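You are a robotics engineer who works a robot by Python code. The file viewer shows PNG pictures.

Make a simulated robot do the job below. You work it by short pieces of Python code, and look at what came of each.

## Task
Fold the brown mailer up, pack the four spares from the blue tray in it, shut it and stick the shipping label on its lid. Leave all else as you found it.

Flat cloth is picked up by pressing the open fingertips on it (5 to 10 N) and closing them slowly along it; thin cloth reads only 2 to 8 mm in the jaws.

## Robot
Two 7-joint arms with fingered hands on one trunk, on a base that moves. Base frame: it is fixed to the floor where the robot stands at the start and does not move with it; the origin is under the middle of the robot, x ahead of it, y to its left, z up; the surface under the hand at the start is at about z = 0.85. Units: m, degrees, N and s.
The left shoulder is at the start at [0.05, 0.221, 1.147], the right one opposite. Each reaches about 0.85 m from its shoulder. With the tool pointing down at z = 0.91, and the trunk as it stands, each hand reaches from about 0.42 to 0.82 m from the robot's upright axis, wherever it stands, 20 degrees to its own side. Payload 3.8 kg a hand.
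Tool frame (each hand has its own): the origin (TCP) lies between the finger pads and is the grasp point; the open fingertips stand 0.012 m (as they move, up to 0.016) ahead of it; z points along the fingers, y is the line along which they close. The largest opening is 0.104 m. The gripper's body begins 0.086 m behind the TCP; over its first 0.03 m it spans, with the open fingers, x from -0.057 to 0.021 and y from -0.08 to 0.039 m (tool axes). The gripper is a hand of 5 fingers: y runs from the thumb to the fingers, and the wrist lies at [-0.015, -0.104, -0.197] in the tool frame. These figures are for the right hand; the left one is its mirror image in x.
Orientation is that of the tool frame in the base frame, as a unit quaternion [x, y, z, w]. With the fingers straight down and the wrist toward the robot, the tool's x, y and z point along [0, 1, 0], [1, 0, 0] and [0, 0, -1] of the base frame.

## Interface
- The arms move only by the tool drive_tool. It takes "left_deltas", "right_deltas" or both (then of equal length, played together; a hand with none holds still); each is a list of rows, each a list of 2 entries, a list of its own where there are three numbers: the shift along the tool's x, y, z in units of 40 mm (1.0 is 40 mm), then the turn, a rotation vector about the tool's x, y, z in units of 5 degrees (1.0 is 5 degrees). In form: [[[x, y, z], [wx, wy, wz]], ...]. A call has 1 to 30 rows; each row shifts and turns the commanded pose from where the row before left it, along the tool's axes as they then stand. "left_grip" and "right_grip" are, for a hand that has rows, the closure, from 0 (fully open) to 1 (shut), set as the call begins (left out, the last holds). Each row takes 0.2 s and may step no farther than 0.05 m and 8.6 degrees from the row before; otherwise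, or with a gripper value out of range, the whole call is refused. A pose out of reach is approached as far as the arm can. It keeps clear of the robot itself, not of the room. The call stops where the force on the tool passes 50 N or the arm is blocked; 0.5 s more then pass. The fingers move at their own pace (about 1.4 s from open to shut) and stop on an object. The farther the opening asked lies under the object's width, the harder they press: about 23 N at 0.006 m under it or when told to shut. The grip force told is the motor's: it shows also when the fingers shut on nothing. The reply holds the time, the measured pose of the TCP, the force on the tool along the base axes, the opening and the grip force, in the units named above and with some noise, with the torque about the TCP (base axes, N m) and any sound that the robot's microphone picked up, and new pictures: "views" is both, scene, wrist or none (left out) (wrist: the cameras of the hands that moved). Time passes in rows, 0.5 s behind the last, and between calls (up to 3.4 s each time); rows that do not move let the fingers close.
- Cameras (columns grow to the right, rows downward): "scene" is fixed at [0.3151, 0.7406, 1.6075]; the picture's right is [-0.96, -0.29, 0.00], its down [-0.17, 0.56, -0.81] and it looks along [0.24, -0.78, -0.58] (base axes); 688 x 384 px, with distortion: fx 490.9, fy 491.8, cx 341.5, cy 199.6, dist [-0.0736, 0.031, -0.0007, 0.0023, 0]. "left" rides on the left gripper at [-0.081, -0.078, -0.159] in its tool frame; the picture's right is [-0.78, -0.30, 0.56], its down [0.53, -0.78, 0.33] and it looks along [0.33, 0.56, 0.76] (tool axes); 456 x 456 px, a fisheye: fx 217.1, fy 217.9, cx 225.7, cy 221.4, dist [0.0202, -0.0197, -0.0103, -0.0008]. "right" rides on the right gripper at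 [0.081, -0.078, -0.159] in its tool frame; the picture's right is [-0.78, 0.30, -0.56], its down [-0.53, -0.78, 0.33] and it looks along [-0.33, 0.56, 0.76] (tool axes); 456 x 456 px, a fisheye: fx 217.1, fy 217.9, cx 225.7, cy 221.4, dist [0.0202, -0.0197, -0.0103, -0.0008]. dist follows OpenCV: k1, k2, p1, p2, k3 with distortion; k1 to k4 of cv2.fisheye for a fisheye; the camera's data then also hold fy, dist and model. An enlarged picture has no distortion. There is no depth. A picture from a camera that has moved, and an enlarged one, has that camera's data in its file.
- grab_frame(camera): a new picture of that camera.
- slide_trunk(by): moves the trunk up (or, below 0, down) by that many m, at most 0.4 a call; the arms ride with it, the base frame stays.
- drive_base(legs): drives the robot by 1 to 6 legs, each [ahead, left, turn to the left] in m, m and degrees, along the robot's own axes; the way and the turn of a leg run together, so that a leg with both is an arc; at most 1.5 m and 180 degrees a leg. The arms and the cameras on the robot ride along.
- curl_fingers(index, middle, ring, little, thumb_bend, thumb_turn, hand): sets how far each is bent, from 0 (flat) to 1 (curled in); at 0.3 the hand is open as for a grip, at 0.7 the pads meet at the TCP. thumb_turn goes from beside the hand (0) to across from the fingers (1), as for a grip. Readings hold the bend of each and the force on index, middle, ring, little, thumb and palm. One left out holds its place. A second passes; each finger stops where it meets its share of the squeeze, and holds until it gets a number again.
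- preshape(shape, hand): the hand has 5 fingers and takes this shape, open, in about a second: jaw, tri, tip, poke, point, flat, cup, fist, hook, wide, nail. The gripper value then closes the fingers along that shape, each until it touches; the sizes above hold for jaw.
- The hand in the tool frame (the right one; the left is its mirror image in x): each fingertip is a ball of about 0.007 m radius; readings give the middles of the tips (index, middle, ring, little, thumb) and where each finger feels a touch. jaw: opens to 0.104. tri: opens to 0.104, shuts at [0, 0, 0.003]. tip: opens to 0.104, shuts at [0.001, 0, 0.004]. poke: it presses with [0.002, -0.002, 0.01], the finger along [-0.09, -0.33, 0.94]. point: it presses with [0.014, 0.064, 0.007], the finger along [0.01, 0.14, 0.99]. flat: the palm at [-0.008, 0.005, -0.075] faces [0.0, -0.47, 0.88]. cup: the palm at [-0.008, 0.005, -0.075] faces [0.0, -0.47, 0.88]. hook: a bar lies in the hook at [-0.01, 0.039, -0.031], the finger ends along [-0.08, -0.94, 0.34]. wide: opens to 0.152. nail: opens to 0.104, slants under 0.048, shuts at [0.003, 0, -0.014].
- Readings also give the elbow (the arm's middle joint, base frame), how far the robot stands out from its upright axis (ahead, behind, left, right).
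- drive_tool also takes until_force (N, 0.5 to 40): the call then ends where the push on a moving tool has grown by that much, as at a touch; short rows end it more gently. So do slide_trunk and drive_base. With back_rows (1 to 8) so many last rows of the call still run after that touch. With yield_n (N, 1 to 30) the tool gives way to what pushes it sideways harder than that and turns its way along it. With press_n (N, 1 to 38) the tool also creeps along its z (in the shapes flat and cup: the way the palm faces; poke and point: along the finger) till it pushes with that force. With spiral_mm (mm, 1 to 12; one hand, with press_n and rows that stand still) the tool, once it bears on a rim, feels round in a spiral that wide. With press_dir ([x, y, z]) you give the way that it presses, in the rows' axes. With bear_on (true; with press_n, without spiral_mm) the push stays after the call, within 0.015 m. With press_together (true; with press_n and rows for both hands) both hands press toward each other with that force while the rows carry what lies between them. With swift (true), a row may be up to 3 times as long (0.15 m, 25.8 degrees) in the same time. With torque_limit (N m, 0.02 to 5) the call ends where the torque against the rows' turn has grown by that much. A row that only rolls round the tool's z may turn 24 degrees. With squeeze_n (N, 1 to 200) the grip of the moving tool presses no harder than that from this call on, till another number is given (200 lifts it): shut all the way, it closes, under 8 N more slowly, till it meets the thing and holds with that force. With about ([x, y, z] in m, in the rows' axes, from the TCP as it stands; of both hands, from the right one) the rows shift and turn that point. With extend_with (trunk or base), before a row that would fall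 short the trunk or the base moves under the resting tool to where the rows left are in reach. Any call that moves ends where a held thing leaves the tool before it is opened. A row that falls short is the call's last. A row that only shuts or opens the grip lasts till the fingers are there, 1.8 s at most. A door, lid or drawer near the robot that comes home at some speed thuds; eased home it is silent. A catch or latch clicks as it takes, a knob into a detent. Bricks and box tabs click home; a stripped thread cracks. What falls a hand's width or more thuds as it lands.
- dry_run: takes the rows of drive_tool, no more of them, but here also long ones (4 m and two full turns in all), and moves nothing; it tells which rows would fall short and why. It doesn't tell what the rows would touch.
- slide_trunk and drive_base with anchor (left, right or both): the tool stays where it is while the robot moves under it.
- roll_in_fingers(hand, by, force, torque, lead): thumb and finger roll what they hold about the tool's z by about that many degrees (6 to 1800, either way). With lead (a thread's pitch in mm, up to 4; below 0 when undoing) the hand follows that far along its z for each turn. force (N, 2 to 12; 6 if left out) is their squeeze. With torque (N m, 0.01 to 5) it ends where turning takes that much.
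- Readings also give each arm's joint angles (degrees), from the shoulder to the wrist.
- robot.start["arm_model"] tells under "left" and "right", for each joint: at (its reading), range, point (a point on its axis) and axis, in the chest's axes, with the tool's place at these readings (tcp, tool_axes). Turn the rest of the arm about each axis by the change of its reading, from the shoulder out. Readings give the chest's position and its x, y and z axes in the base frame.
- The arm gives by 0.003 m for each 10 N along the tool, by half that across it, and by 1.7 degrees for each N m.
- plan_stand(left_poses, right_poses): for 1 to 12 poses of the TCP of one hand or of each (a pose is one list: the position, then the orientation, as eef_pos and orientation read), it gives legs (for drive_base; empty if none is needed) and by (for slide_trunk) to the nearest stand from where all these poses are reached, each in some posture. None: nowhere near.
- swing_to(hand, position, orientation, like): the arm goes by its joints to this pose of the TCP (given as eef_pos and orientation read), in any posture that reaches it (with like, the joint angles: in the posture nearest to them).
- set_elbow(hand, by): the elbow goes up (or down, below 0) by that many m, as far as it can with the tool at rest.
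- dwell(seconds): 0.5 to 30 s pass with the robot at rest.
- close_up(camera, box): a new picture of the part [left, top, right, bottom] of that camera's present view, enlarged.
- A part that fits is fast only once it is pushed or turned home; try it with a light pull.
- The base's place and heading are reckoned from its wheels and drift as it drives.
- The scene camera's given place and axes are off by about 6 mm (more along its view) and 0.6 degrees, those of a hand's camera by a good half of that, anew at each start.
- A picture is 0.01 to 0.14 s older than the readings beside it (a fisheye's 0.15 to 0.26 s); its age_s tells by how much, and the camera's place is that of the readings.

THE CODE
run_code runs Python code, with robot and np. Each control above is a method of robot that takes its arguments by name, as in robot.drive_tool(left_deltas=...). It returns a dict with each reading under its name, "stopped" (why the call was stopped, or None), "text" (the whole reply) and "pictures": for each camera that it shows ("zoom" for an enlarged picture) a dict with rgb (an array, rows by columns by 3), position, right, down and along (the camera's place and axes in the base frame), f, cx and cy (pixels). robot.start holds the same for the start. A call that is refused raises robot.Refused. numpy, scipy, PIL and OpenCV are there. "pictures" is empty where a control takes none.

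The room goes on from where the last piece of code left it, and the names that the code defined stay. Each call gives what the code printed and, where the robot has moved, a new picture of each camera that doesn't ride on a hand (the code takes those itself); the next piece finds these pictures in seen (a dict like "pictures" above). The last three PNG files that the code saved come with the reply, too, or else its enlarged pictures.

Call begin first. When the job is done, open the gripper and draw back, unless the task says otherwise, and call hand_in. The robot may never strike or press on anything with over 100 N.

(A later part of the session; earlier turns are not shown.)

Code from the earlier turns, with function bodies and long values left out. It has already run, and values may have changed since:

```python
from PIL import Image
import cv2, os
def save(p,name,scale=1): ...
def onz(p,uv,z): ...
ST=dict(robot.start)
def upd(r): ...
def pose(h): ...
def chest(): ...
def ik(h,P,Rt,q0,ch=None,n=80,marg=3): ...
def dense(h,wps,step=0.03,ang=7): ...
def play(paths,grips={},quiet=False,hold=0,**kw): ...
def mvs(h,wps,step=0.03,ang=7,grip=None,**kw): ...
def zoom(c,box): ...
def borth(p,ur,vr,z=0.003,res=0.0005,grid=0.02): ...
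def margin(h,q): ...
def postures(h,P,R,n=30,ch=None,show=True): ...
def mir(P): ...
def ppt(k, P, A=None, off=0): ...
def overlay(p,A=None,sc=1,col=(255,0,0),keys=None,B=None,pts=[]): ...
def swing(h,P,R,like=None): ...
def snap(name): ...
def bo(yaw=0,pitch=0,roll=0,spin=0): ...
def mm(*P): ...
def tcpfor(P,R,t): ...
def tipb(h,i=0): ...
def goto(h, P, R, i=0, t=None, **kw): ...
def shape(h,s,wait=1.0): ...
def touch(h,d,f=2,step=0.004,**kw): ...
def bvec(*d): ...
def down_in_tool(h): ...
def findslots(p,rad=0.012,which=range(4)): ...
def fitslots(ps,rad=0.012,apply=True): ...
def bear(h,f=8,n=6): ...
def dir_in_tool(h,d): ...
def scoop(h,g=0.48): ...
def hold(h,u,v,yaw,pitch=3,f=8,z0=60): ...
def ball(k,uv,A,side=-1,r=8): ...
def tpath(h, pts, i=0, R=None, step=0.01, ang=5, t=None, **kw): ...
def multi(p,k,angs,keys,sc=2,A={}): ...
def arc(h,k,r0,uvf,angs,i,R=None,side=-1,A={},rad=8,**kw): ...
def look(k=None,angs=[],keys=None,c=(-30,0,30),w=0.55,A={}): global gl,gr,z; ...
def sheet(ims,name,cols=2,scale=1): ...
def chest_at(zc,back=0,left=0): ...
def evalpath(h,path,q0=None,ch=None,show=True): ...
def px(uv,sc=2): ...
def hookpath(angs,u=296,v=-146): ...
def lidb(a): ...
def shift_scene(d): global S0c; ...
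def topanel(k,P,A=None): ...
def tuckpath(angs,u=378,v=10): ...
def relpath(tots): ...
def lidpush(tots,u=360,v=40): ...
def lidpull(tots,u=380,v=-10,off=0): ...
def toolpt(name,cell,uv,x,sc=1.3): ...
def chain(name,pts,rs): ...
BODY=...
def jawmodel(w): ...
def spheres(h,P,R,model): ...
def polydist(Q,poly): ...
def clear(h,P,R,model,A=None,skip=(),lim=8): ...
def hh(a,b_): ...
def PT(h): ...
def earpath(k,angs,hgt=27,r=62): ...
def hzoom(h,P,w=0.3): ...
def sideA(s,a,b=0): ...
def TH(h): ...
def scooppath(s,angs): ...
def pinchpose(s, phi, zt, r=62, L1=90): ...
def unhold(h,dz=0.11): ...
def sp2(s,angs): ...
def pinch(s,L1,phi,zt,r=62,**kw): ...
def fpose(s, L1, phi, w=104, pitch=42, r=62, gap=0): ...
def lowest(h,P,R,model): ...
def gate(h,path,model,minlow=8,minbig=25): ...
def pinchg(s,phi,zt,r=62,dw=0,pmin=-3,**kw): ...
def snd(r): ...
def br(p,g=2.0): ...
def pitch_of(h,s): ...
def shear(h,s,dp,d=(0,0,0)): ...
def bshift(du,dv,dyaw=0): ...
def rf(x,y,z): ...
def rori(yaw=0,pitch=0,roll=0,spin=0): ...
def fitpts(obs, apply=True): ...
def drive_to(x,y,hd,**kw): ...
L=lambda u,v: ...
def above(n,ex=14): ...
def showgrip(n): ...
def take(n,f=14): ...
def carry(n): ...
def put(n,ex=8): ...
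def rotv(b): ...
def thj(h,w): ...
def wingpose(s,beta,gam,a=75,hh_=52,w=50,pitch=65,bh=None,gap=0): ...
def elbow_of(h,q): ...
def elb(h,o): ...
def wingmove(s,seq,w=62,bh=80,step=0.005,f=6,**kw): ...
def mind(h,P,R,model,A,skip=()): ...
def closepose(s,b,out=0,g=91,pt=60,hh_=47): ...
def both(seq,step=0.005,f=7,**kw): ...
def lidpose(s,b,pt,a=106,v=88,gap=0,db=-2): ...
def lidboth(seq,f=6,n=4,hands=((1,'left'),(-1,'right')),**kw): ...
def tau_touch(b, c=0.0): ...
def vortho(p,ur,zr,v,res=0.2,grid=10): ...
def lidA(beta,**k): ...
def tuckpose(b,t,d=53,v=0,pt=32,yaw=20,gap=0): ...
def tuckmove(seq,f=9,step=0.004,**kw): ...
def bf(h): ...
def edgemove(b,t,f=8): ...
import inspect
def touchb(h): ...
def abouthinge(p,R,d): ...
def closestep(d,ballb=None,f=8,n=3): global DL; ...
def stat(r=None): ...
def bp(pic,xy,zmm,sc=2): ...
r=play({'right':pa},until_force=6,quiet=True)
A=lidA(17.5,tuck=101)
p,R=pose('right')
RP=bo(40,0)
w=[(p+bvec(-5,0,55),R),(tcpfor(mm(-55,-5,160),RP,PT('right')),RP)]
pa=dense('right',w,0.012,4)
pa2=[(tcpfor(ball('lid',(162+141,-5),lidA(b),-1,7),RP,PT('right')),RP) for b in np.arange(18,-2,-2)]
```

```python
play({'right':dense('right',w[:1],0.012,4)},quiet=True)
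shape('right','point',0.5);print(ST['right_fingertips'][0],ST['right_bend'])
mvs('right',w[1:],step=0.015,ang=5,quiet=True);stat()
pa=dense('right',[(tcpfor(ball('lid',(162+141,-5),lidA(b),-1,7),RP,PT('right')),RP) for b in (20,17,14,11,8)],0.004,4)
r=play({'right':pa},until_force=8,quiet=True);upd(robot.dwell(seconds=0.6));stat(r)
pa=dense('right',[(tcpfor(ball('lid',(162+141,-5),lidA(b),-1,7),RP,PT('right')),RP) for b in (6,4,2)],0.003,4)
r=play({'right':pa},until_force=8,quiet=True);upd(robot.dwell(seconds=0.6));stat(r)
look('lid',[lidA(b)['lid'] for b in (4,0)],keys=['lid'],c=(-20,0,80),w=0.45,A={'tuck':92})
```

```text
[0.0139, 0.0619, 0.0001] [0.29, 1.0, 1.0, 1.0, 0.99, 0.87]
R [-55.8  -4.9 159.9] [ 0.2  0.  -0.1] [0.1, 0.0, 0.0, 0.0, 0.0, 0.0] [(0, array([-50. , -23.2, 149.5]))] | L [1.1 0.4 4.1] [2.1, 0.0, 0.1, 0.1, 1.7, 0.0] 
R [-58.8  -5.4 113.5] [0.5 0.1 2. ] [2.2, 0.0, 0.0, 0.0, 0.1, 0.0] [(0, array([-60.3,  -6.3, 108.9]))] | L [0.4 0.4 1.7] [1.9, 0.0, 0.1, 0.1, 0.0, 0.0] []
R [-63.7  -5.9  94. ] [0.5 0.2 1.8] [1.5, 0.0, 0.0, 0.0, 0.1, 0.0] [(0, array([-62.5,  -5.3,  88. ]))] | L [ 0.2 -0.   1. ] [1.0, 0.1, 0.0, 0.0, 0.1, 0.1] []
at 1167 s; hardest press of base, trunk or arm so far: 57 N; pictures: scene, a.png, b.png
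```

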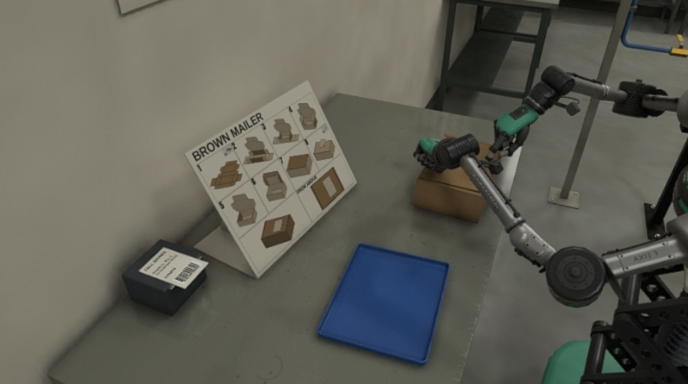

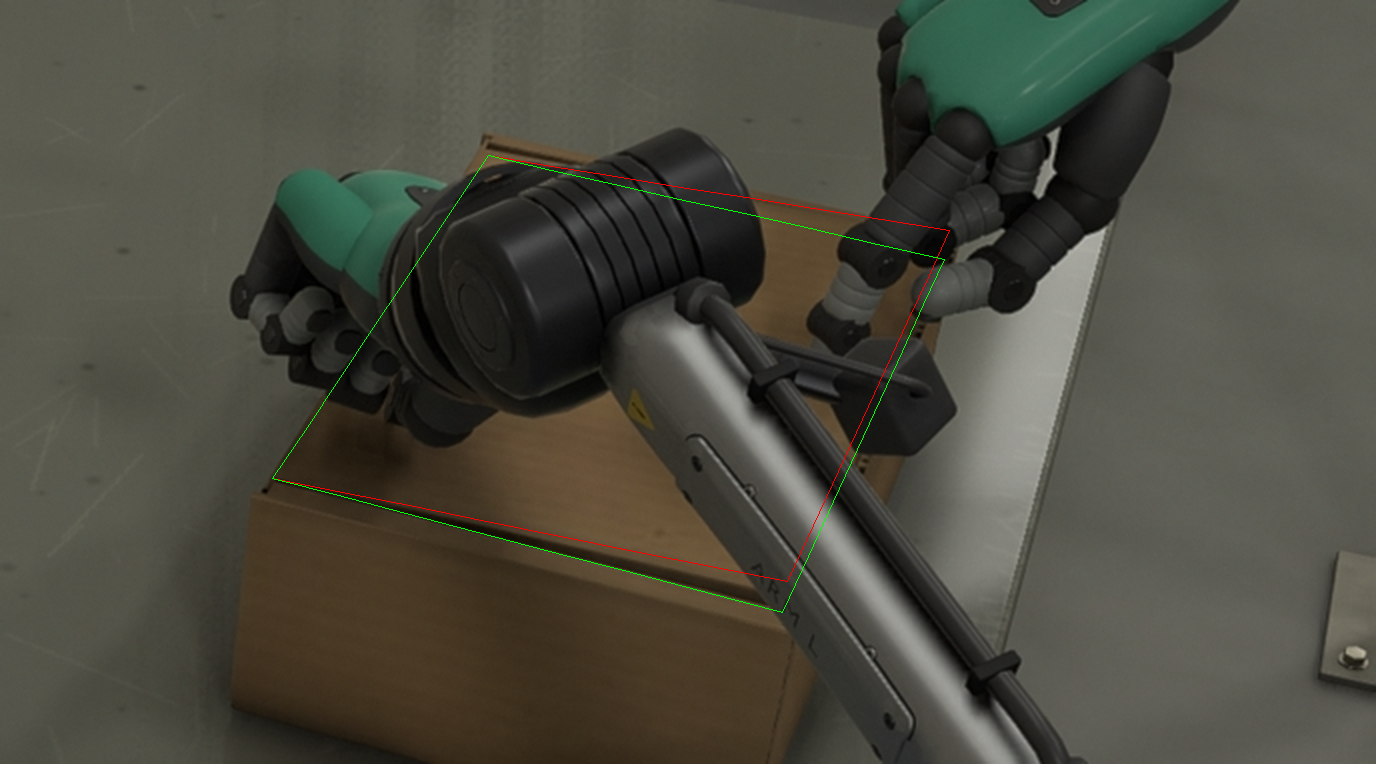

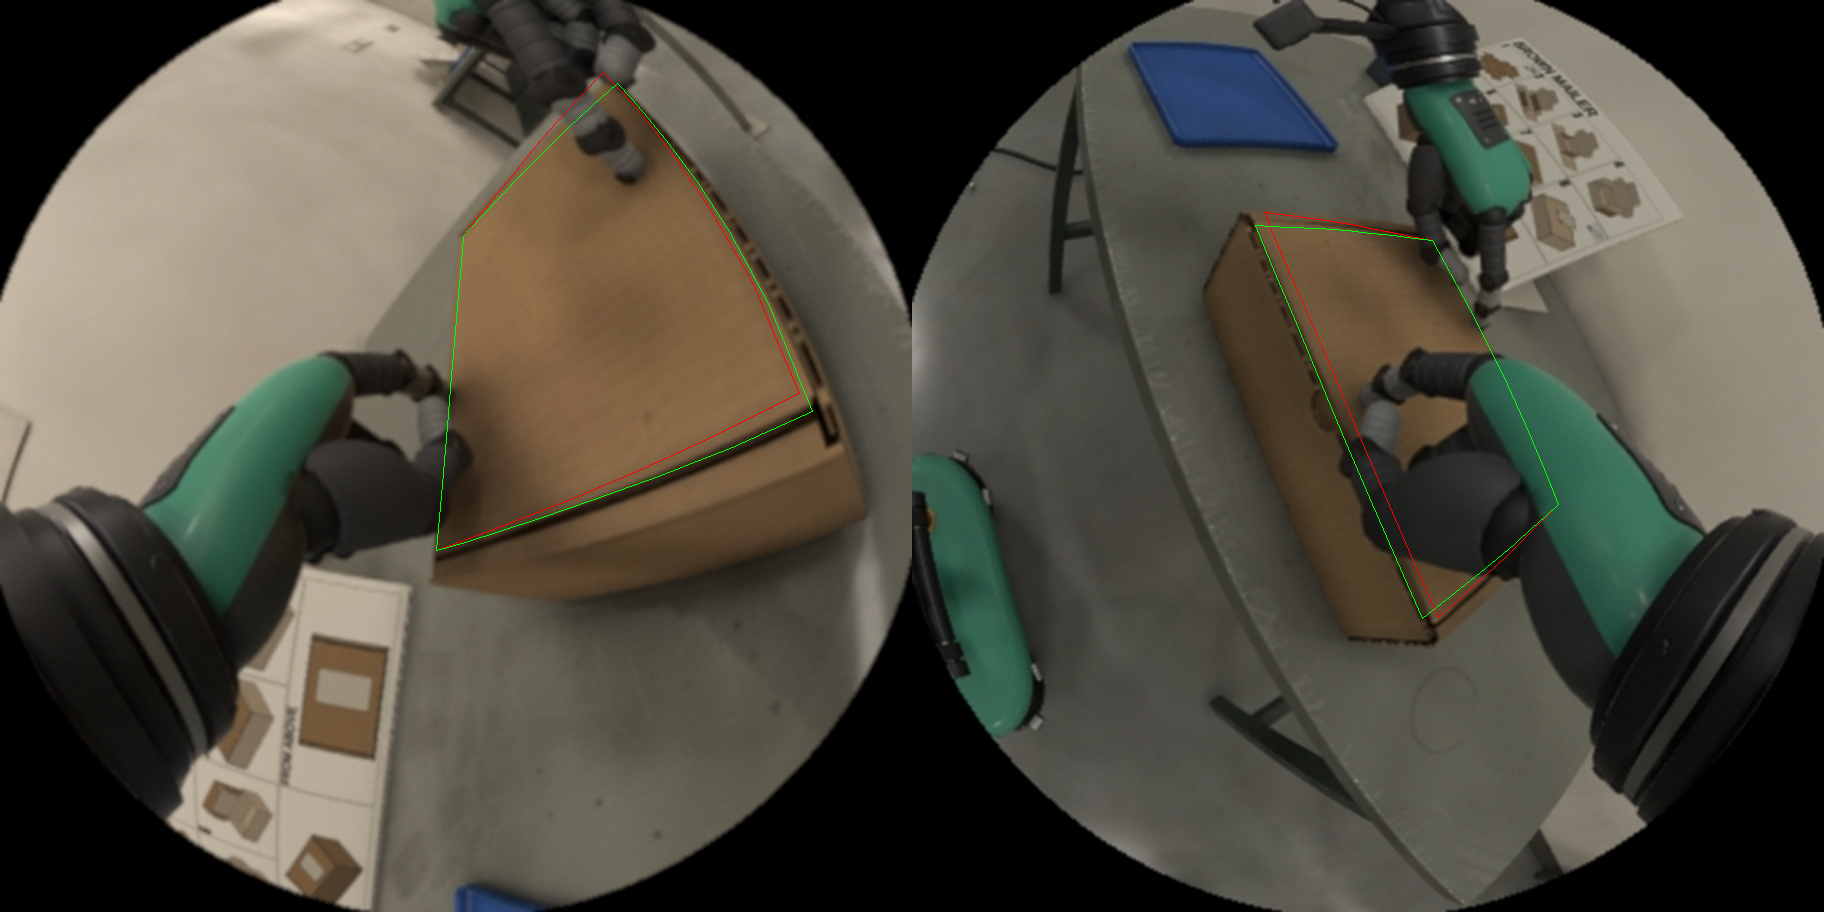

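```python
p,R=pose('left')
RL=bo(-55,10);w=[(p+[0,0,0.04],R),(mm(20,200,230),RL)]
pa=dense('left',w,0.02,5);evalpath('left',pa);gate('left',pa,'point',60,100)
print([hh(('left',P,Q,'point'),('right',*pose('right'),'point')) for P,Q in pa[::3]])
play({'left':pa},quiet=True);upd(robot.dwell(seconds=0.5));stat()
for zz in (91,89,87,85.5):
    r=tpath('right',[mm(-63.5,-5,zz)],0,RP,step=0.002,until_force=4,quiet=True,t=PT('right'));upd(robot.dwell(seconds=0.5));stat(r)
    if bf('right')[2]>4.5:break
look('lid',[lidA(b)['lid'] for b in (0,)],keys=['lid'],c=(-20,0,80),w=0.40,A={'tuck':92})
```

```text
maxerr 0.000 minmargin 32 first [ 66.  30. -43.  83.  69. -59. -40.] last [ 77.  39. -34.  83.  81. -83. -20.] err 
['thumbE/idx2 121', 'idxE/idx1 141', 'idxE/idx1 168', 'idxE/idx0 206']
R [-64.2  -4.8  92.6] [-0.1  0.3  1.7] [1.8, 0.1, 0.0, 0.1, 0.1, 0.0] [(0, array([-63.9,  -5.4,  87.2]))] | L [-0.1  0.1 -0.2] [0.0, 0.0, 0.0, 0.0, 0.0, 0.0] 
R [-63.1  -6.2  89.7] [ 0.6 -0.4  1.2] [0.6, 0.0, 0.0, 0.1, 0.0, 0.1] [(0, array([-62.7,  -6.2,  83.7]))] | L [-0.2 -0.   0.3] [0.1, 0.0, 0.1, 0.1, 0.1, 0.1] []
R [-64.6  -3.3  90.5] [ 0.7 -0.6  1.3] [1.1, 0.0, 0.1, 0.0, 0.1, 0.1] [(0, array([-64.6,  -2.6,  83.7]))] | L [ 0.3 -0.5  0.2] [0.1, 0.1, 0.1, 0.0, 0.0, 0.0] []
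R [-64.5  -4.7  87.8] [-0.3  0.4  1.6] [1.3, 0.0, 0.1, 0.0, 0.1, 0.0] [(0, array([-64. ,  -5.3,  82. ]))] | L [-0.2  0.3 -0.3] [0.1, 0.1, 0.0, 0.0, 0.0, 0.1] []
R [-64.6  -5.1  86. ] [-0.5  0.7  1.2] [1.4, 0.1, 0.0, 0.0, 0.1, 0.0] [(0, array([-63.9,  -5. ,  80. ]))] | L [ 0.4 -0.3  0. ] [0.0, 0.0, 0.1, 0.1, 0.0, 0.0] []
at 1176 s; hardest press of base, trunk or arm so far: 57 N; pictures: scene, a.png, b.png
```

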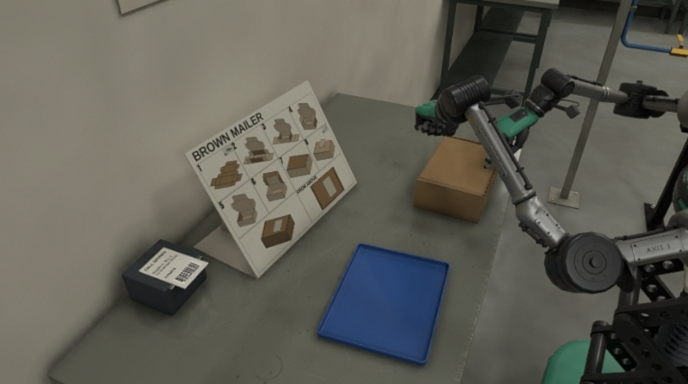

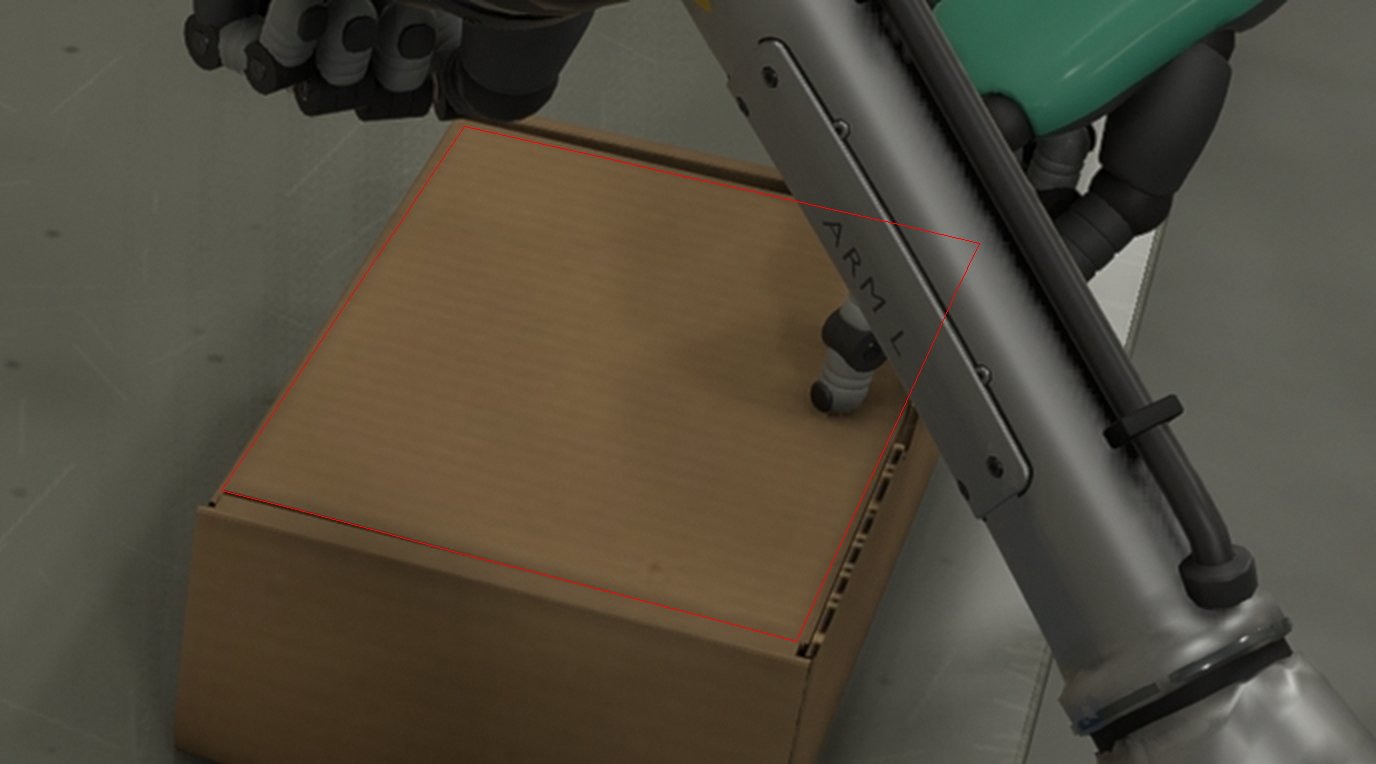

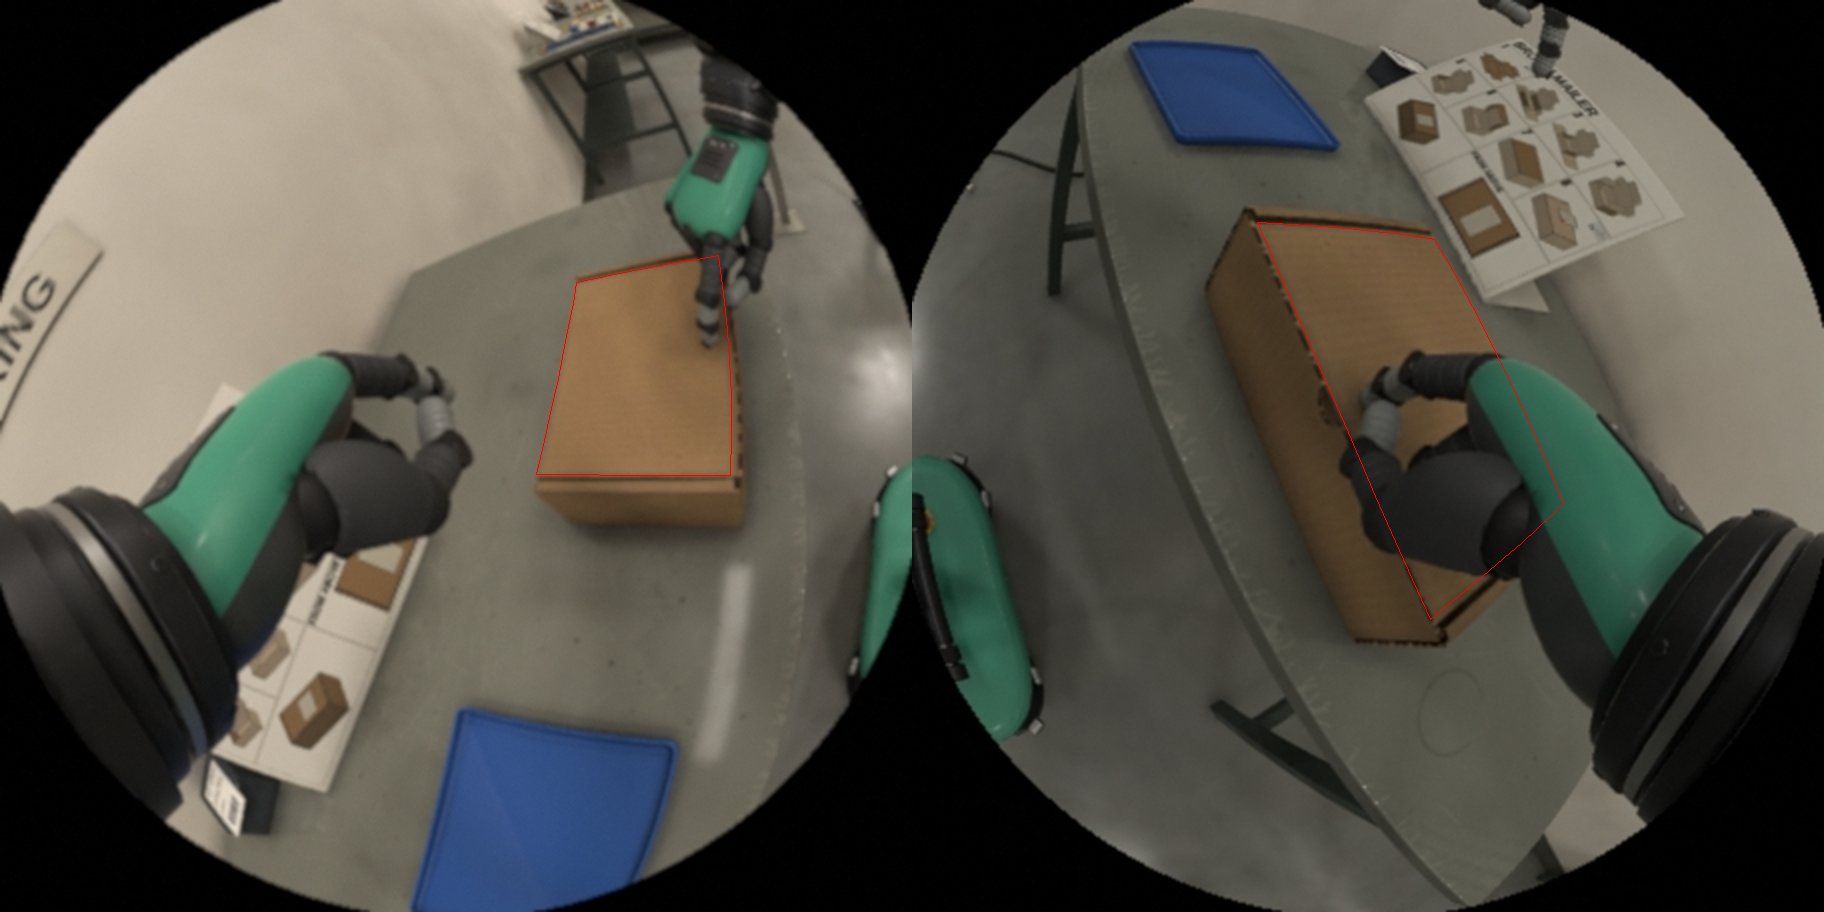

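```python
for zz in (88,91,94,98):
    r=tpath('right',[mm(-63.5,-5,zz)],0,RP,step=0.002,quiet=True,t=PT('right'));upd(robot.dwell(seconds=0.5));stat(r)
tpath('right',[mm(-63.5,-5,125),mm(-75,-20,170)],0,RP,step=0.015,quiet=True,t=PT('right'));upd(robot.dwell(seconds=3))
look('lid',[lidA(b)['lid'] for b in (0,)],keys=['lid'],c=(-20,0,80),w=0.40,A={'tuck':92})
save(hzoom('right',mm(-80,60,80),0.22),'c.png')
```

```text
R [-63.5  -5.5  87.1] [0.  0.4 0.6] [0.6, 0.0, 0.0, 0.1, 0.1, 0.0] [(0, array([-63.5,  -4.7,  82.3]))] | L [-0.4 -0.1 -0. ] [0.1, 0.0, 0.1, 0.0, 0.1, 0.0] []
R [-63.5  -4.9  91.4] [-0.3 -0.   0.1] [0.1, 0.0, 0.1, 0.0, 0.0, 0.0] [(0, array([-64.1,  -6.3,  84.6]))] | L [-0.1  0.5  0.4] [0.0, 0.0, 0.1, 0.1, 0.0, 0.0] []
R [-64.5  -4.5  93.3] [ 0.   0.1 -0.1] [0.1, 0.0, 0.0, 0.1, 0.0, 0.0] [(0, array([-65.1,  -5.8,  86.5]))] | L [ 0.4  0.1 -0.1] [0.1, 0.0, 0.1, 0.0, 0.0, 0.0] []
R [-62.4  -4.5  99.3] [ 0.4 -0.1 -0.5] [0.0, 0.0, 0.0, 0.0, 0.0, 0.1] [(0, array([-62.9,  -5.9,  92.5]))] | L [0.2 0.1 0.2] [0.0, 0.0, 0.0, 0.1, 0.0, 0.1] []
at 1186 s; hardest press of base, trunk or arm so far: 57 N; pictures: scene, a.png, b.png, c.png
```

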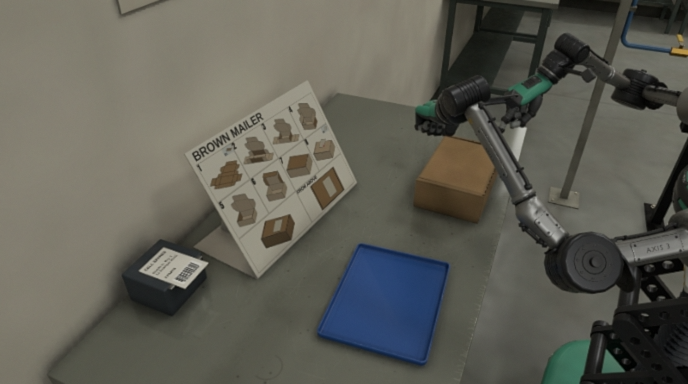

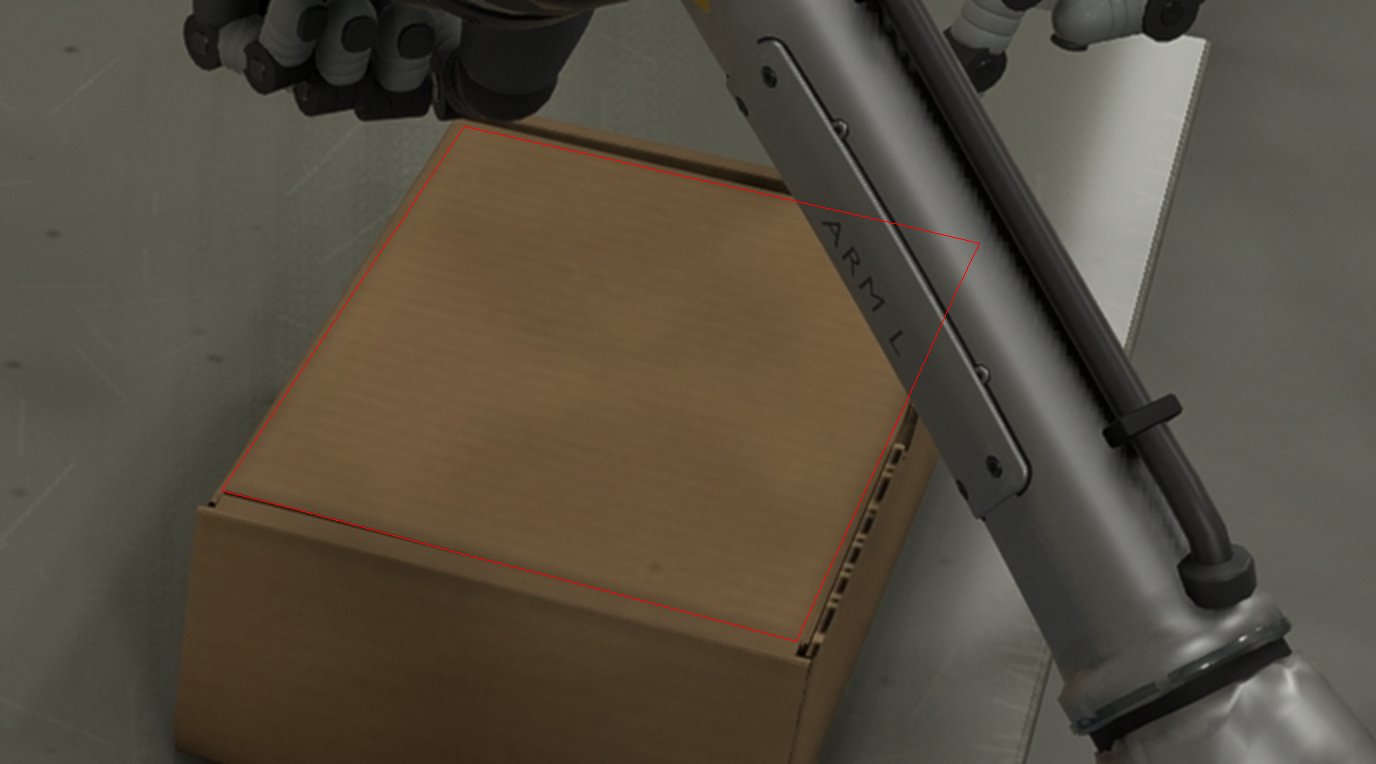

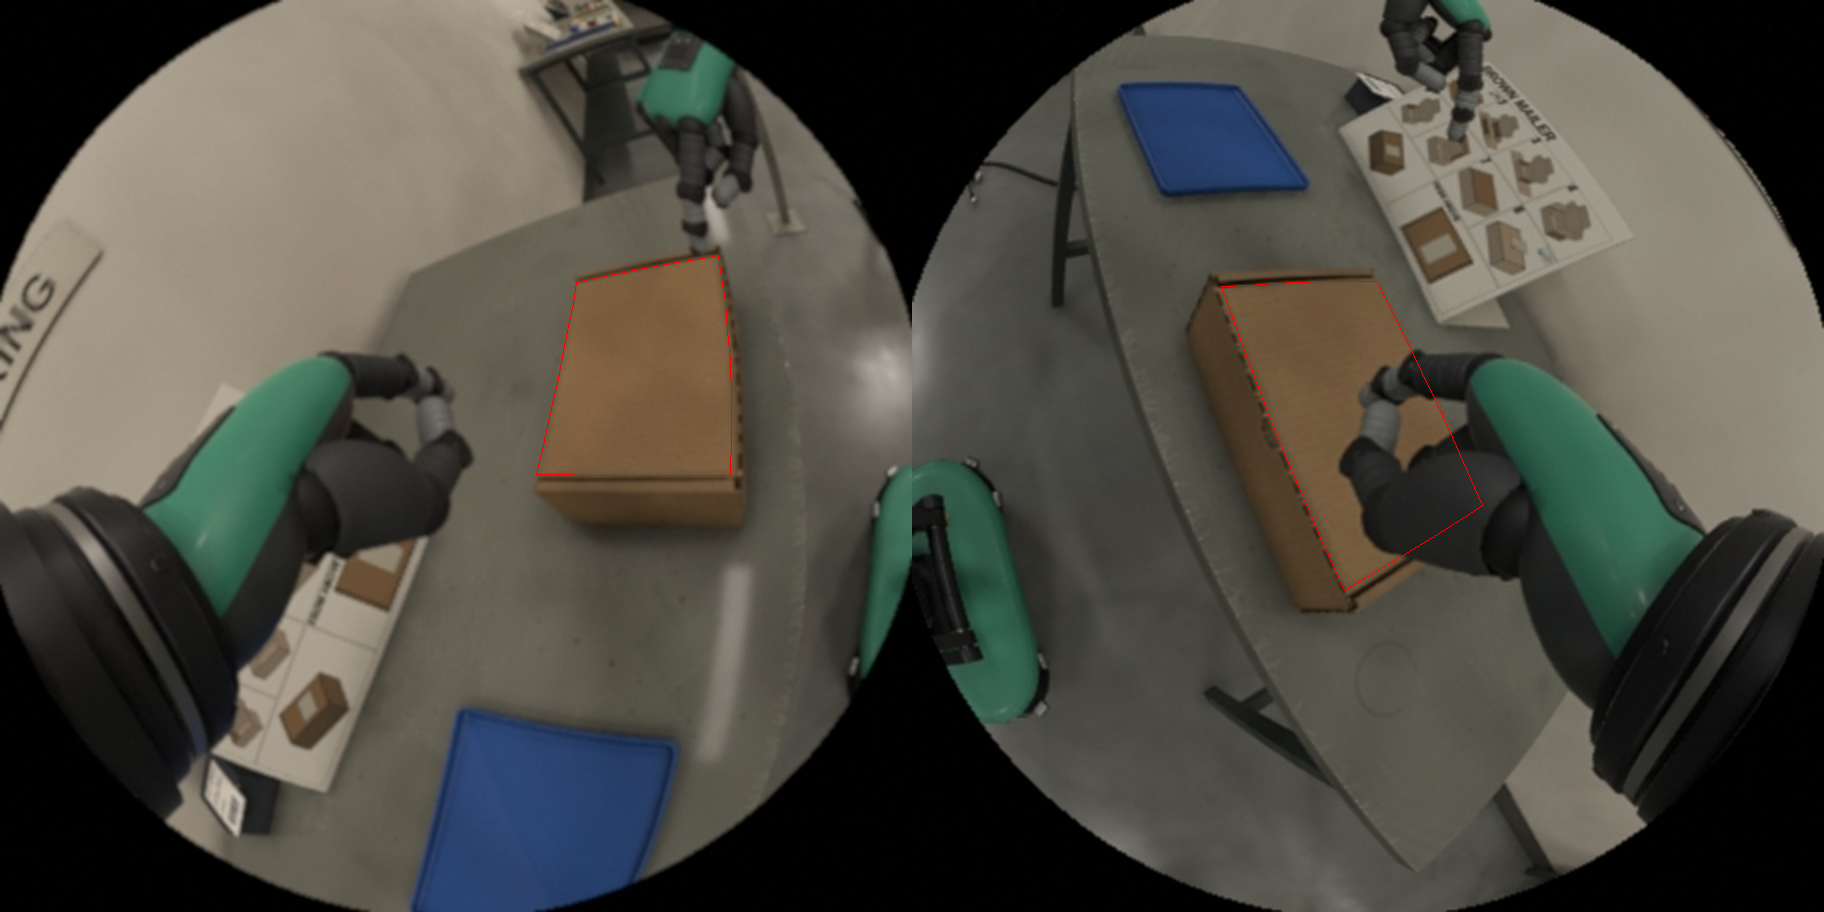

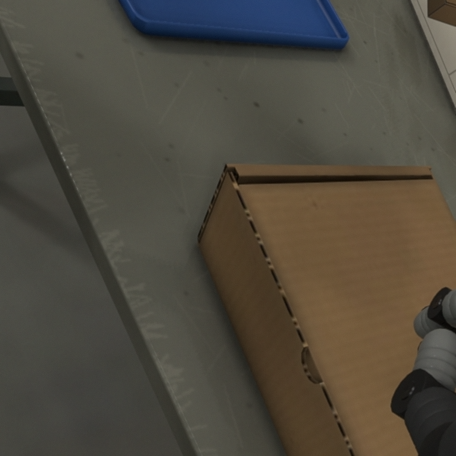

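```python
a=zoom('scene',[110,225,235,325]);save(a,'a.png',2)
b=zoom('scene',[240,120,380,260]);save(b,'b.png',2)
c_=hzoom('right',np.array([0.66,-0.2,0.95]),0.3);save(c_,'c.png',2)
```

```text
at 1186 s; hardest press of base, trunk or arm so far: 57 N; pictures: a.png, b.png, c.png
```

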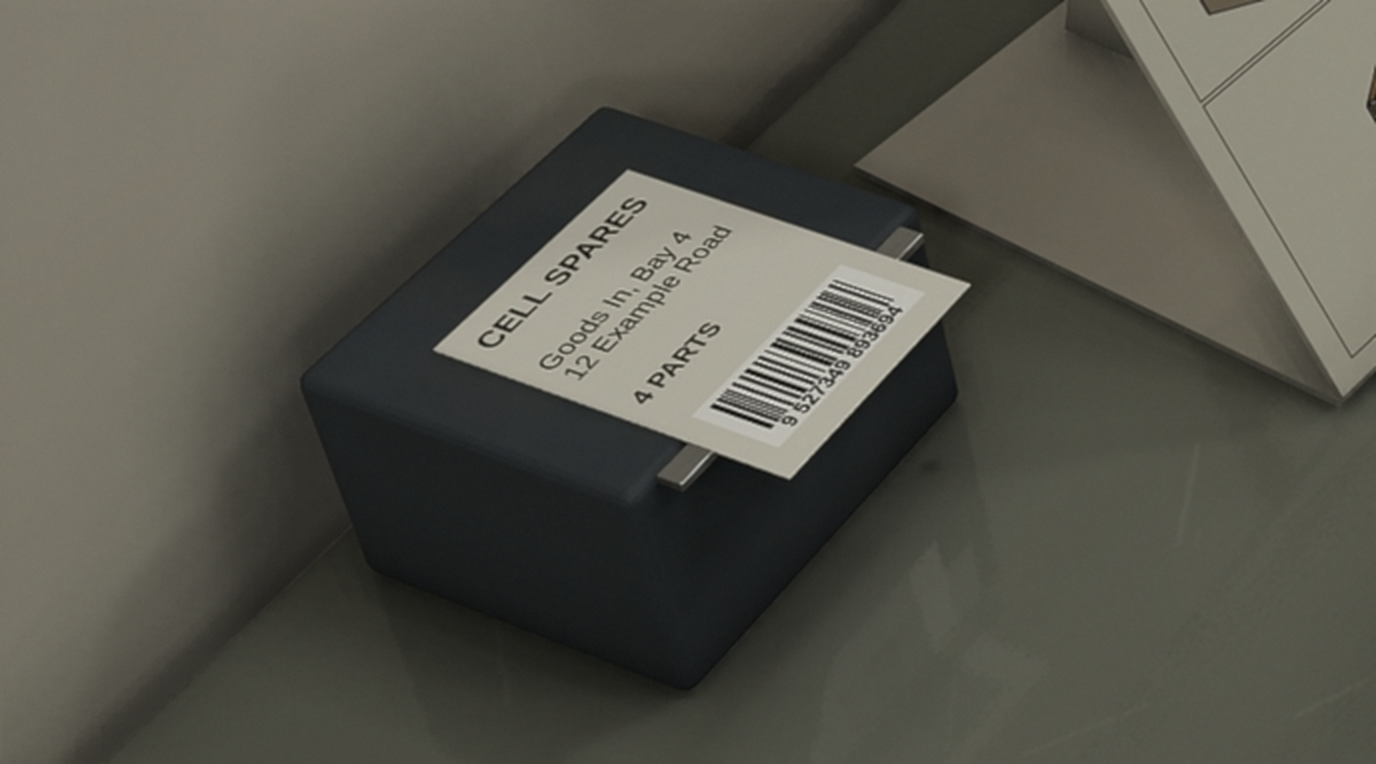

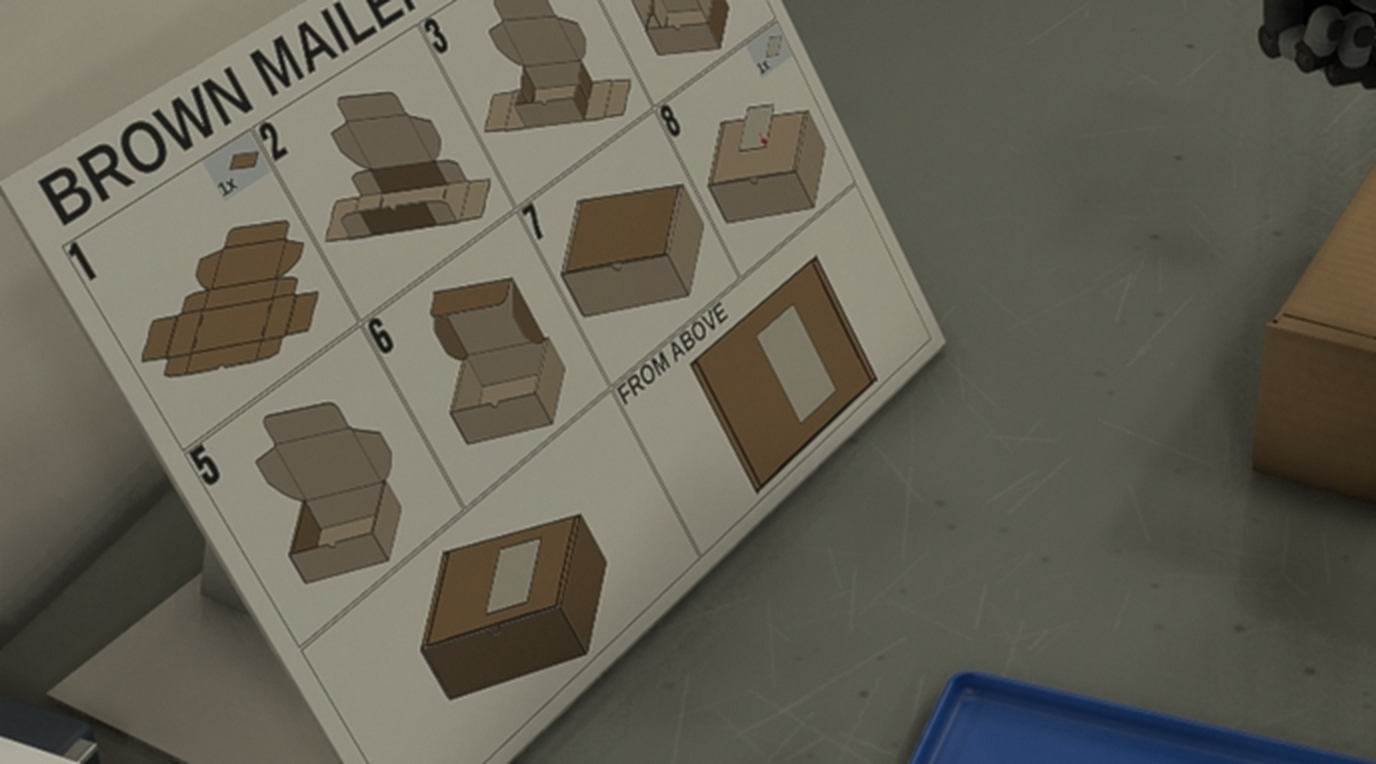

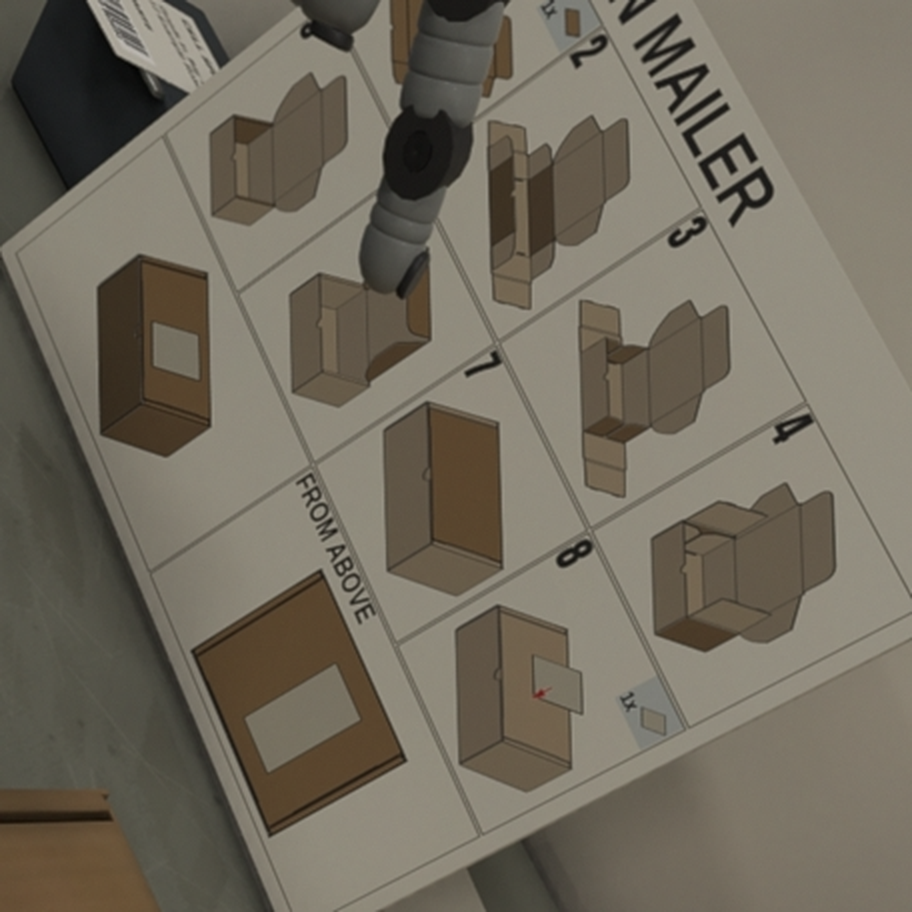

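```python
src=np.float32([(322,571),(406,761),(270,836),(192,651)]);dst=np.float32([(83,126.5),(83,-126.5),(-83,-126.5),(-83,126.5)])
H=cv2.getPerspectiveTransform(src,dst)
L=cv2.perspectiveTransform(np.float32([[(332,663),(362,720),(268,774),(244,717)]]),H)[0];print(L.round(1),L.mean(0))
# rectified view
S=3;H2=cv2.getPerspectiveTransform(src/2,np.float32([((150-v)*S,(110-u)*S) for u,v in dst]))
Image.fromarray(cv2.warpPerspective(c_['rgb'],H2,(300*S,220*S),flags=cv2.INTER_CUBIC)).save('c.png')
bot=[onz(a,px(p),0.85) for p in((690,690),(959,397),(370,568))];print(np.round(bot,4))
for zz in (0.91,0.92,0.93,0.94):
    print(zz,'top',np.round([onz(a,px(p),zz)[:2] for p in((632,500),(917,208),(300,380),(603,105))],3).tolist())
    C=np.array([onz(a,px(p),zz)[:2] for p in((628,170),(971,285),(790,479),(433,351))]);print('   label',C.round(3).tolist(),np.linalg.norm(C-np.roll(C,1,0),axis=1).round(4),np.degrees(np.arctan2(*(C[0]+C[3]-C[1]-C[2])[::-1])).round(1))
print(robot.start['arm_model']['right']['range'],robot.start['arm_model']['left']['range'])
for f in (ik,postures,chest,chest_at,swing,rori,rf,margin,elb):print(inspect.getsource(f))
print(BODY)
```

```text
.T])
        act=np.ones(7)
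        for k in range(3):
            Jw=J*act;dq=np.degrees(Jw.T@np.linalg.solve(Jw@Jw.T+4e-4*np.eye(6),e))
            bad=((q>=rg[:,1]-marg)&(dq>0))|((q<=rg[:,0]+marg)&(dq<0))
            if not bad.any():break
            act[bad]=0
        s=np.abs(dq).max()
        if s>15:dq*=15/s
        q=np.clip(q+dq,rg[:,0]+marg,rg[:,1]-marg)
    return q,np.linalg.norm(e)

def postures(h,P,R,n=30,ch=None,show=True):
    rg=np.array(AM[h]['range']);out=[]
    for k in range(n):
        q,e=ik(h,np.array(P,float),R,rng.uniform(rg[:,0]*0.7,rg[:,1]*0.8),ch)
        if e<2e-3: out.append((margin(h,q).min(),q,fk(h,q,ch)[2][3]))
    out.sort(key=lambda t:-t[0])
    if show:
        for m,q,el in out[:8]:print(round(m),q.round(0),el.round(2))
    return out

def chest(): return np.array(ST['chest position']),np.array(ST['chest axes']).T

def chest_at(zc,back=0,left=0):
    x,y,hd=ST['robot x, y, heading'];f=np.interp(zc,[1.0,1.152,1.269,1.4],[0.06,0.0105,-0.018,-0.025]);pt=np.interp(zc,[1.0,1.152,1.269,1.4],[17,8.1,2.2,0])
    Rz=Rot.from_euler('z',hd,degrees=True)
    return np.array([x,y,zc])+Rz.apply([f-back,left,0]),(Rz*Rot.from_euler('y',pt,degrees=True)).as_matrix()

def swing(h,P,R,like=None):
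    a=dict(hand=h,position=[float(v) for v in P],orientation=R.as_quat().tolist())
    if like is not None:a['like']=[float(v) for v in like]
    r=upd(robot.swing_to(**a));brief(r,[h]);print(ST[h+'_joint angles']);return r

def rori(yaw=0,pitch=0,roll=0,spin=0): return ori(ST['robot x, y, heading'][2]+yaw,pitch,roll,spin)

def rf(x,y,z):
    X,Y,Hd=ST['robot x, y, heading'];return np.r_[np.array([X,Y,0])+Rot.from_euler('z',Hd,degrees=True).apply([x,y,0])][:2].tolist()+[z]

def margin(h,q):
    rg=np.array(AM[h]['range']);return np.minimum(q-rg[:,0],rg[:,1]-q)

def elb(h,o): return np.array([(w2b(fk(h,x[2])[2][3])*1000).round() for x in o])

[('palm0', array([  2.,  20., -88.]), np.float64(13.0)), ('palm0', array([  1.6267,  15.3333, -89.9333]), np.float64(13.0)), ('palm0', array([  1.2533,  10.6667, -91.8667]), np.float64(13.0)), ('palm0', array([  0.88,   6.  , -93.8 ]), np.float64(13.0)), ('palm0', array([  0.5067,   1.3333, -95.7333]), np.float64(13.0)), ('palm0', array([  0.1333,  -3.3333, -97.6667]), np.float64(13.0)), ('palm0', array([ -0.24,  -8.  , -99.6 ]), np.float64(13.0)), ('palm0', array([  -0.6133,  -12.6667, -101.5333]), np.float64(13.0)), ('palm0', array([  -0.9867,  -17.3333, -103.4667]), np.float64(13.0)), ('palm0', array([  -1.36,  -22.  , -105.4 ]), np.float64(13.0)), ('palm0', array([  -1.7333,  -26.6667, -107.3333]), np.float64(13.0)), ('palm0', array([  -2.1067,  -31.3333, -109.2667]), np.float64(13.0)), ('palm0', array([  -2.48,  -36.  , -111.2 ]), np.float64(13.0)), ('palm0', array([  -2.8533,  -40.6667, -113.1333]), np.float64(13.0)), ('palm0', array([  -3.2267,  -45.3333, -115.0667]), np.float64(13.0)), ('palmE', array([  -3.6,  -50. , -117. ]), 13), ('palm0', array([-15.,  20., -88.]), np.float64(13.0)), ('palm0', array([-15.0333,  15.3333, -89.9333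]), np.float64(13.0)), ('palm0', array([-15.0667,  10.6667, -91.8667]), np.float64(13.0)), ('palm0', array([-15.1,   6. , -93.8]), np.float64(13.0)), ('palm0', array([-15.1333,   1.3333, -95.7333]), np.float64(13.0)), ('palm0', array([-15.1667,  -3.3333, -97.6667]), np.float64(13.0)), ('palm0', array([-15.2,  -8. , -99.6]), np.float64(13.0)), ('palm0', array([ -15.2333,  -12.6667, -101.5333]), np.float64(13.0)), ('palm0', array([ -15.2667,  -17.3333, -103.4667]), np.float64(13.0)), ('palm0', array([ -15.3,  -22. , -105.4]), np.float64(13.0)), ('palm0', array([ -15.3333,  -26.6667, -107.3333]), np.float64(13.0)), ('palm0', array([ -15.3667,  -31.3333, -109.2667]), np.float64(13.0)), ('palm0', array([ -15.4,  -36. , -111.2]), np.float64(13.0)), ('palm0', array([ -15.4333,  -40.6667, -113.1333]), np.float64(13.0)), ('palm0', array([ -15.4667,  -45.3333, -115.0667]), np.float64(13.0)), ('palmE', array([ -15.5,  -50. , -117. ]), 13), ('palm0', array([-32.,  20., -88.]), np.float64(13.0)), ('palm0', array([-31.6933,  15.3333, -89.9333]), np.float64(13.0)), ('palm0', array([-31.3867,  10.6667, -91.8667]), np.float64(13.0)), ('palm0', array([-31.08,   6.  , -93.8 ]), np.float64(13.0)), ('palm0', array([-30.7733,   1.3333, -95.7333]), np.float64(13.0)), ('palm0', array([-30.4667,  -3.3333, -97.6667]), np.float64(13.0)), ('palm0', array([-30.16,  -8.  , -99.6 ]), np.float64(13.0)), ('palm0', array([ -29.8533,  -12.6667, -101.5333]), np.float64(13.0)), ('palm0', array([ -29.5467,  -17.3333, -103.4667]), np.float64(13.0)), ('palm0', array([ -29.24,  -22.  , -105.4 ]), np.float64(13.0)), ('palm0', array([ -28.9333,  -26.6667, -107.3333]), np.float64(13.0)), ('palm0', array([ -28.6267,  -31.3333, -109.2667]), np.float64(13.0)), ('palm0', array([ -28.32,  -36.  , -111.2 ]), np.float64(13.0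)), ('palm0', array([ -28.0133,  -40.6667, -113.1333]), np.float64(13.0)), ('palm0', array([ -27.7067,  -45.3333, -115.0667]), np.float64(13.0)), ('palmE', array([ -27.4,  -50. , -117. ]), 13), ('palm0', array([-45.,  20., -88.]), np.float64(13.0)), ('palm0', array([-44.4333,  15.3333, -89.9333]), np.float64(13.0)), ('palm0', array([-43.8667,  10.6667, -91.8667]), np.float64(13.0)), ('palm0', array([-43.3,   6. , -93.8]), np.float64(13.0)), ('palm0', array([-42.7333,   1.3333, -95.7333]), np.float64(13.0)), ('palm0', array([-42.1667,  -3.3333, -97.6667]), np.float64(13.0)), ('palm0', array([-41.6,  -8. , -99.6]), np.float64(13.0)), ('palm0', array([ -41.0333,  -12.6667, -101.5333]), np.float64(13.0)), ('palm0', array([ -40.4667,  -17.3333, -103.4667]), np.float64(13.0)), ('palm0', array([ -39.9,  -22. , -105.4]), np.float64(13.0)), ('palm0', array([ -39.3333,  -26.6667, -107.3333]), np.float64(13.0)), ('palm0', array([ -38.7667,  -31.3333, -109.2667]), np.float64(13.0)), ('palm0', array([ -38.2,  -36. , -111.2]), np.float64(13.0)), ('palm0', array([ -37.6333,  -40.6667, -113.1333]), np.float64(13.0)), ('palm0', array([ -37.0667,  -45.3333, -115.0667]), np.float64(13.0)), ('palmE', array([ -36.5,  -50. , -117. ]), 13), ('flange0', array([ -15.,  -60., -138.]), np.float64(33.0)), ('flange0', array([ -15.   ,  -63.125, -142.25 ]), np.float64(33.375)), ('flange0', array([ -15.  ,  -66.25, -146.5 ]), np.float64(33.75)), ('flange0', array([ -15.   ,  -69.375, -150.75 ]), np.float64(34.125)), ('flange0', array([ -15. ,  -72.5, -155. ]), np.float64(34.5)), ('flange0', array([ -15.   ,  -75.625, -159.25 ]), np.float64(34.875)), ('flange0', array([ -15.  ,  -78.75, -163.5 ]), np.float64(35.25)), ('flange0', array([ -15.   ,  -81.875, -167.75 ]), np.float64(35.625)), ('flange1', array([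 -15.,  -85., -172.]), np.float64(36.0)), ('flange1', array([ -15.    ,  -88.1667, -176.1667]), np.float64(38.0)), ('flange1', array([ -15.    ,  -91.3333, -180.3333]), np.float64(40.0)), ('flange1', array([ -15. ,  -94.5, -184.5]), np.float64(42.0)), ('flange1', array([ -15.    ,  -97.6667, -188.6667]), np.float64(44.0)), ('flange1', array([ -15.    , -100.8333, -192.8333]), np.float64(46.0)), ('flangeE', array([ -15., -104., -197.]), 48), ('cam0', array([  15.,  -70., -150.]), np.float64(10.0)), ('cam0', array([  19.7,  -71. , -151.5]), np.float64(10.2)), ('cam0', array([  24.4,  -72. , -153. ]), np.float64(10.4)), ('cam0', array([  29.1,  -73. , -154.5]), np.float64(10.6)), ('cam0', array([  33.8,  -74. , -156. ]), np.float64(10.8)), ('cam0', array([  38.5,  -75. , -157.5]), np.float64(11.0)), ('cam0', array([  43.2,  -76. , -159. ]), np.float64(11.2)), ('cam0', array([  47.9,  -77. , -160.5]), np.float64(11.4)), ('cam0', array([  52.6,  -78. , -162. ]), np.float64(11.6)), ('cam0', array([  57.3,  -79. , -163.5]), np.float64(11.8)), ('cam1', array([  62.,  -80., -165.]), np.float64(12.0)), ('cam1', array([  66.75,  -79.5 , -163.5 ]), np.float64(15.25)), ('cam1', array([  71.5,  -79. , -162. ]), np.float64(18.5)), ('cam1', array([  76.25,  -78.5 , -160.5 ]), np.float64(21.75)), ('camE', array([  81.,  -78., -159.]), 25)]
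at 1186 s; hardest press of base, trunk or arm so far: 57 N; pictures: c.png
```

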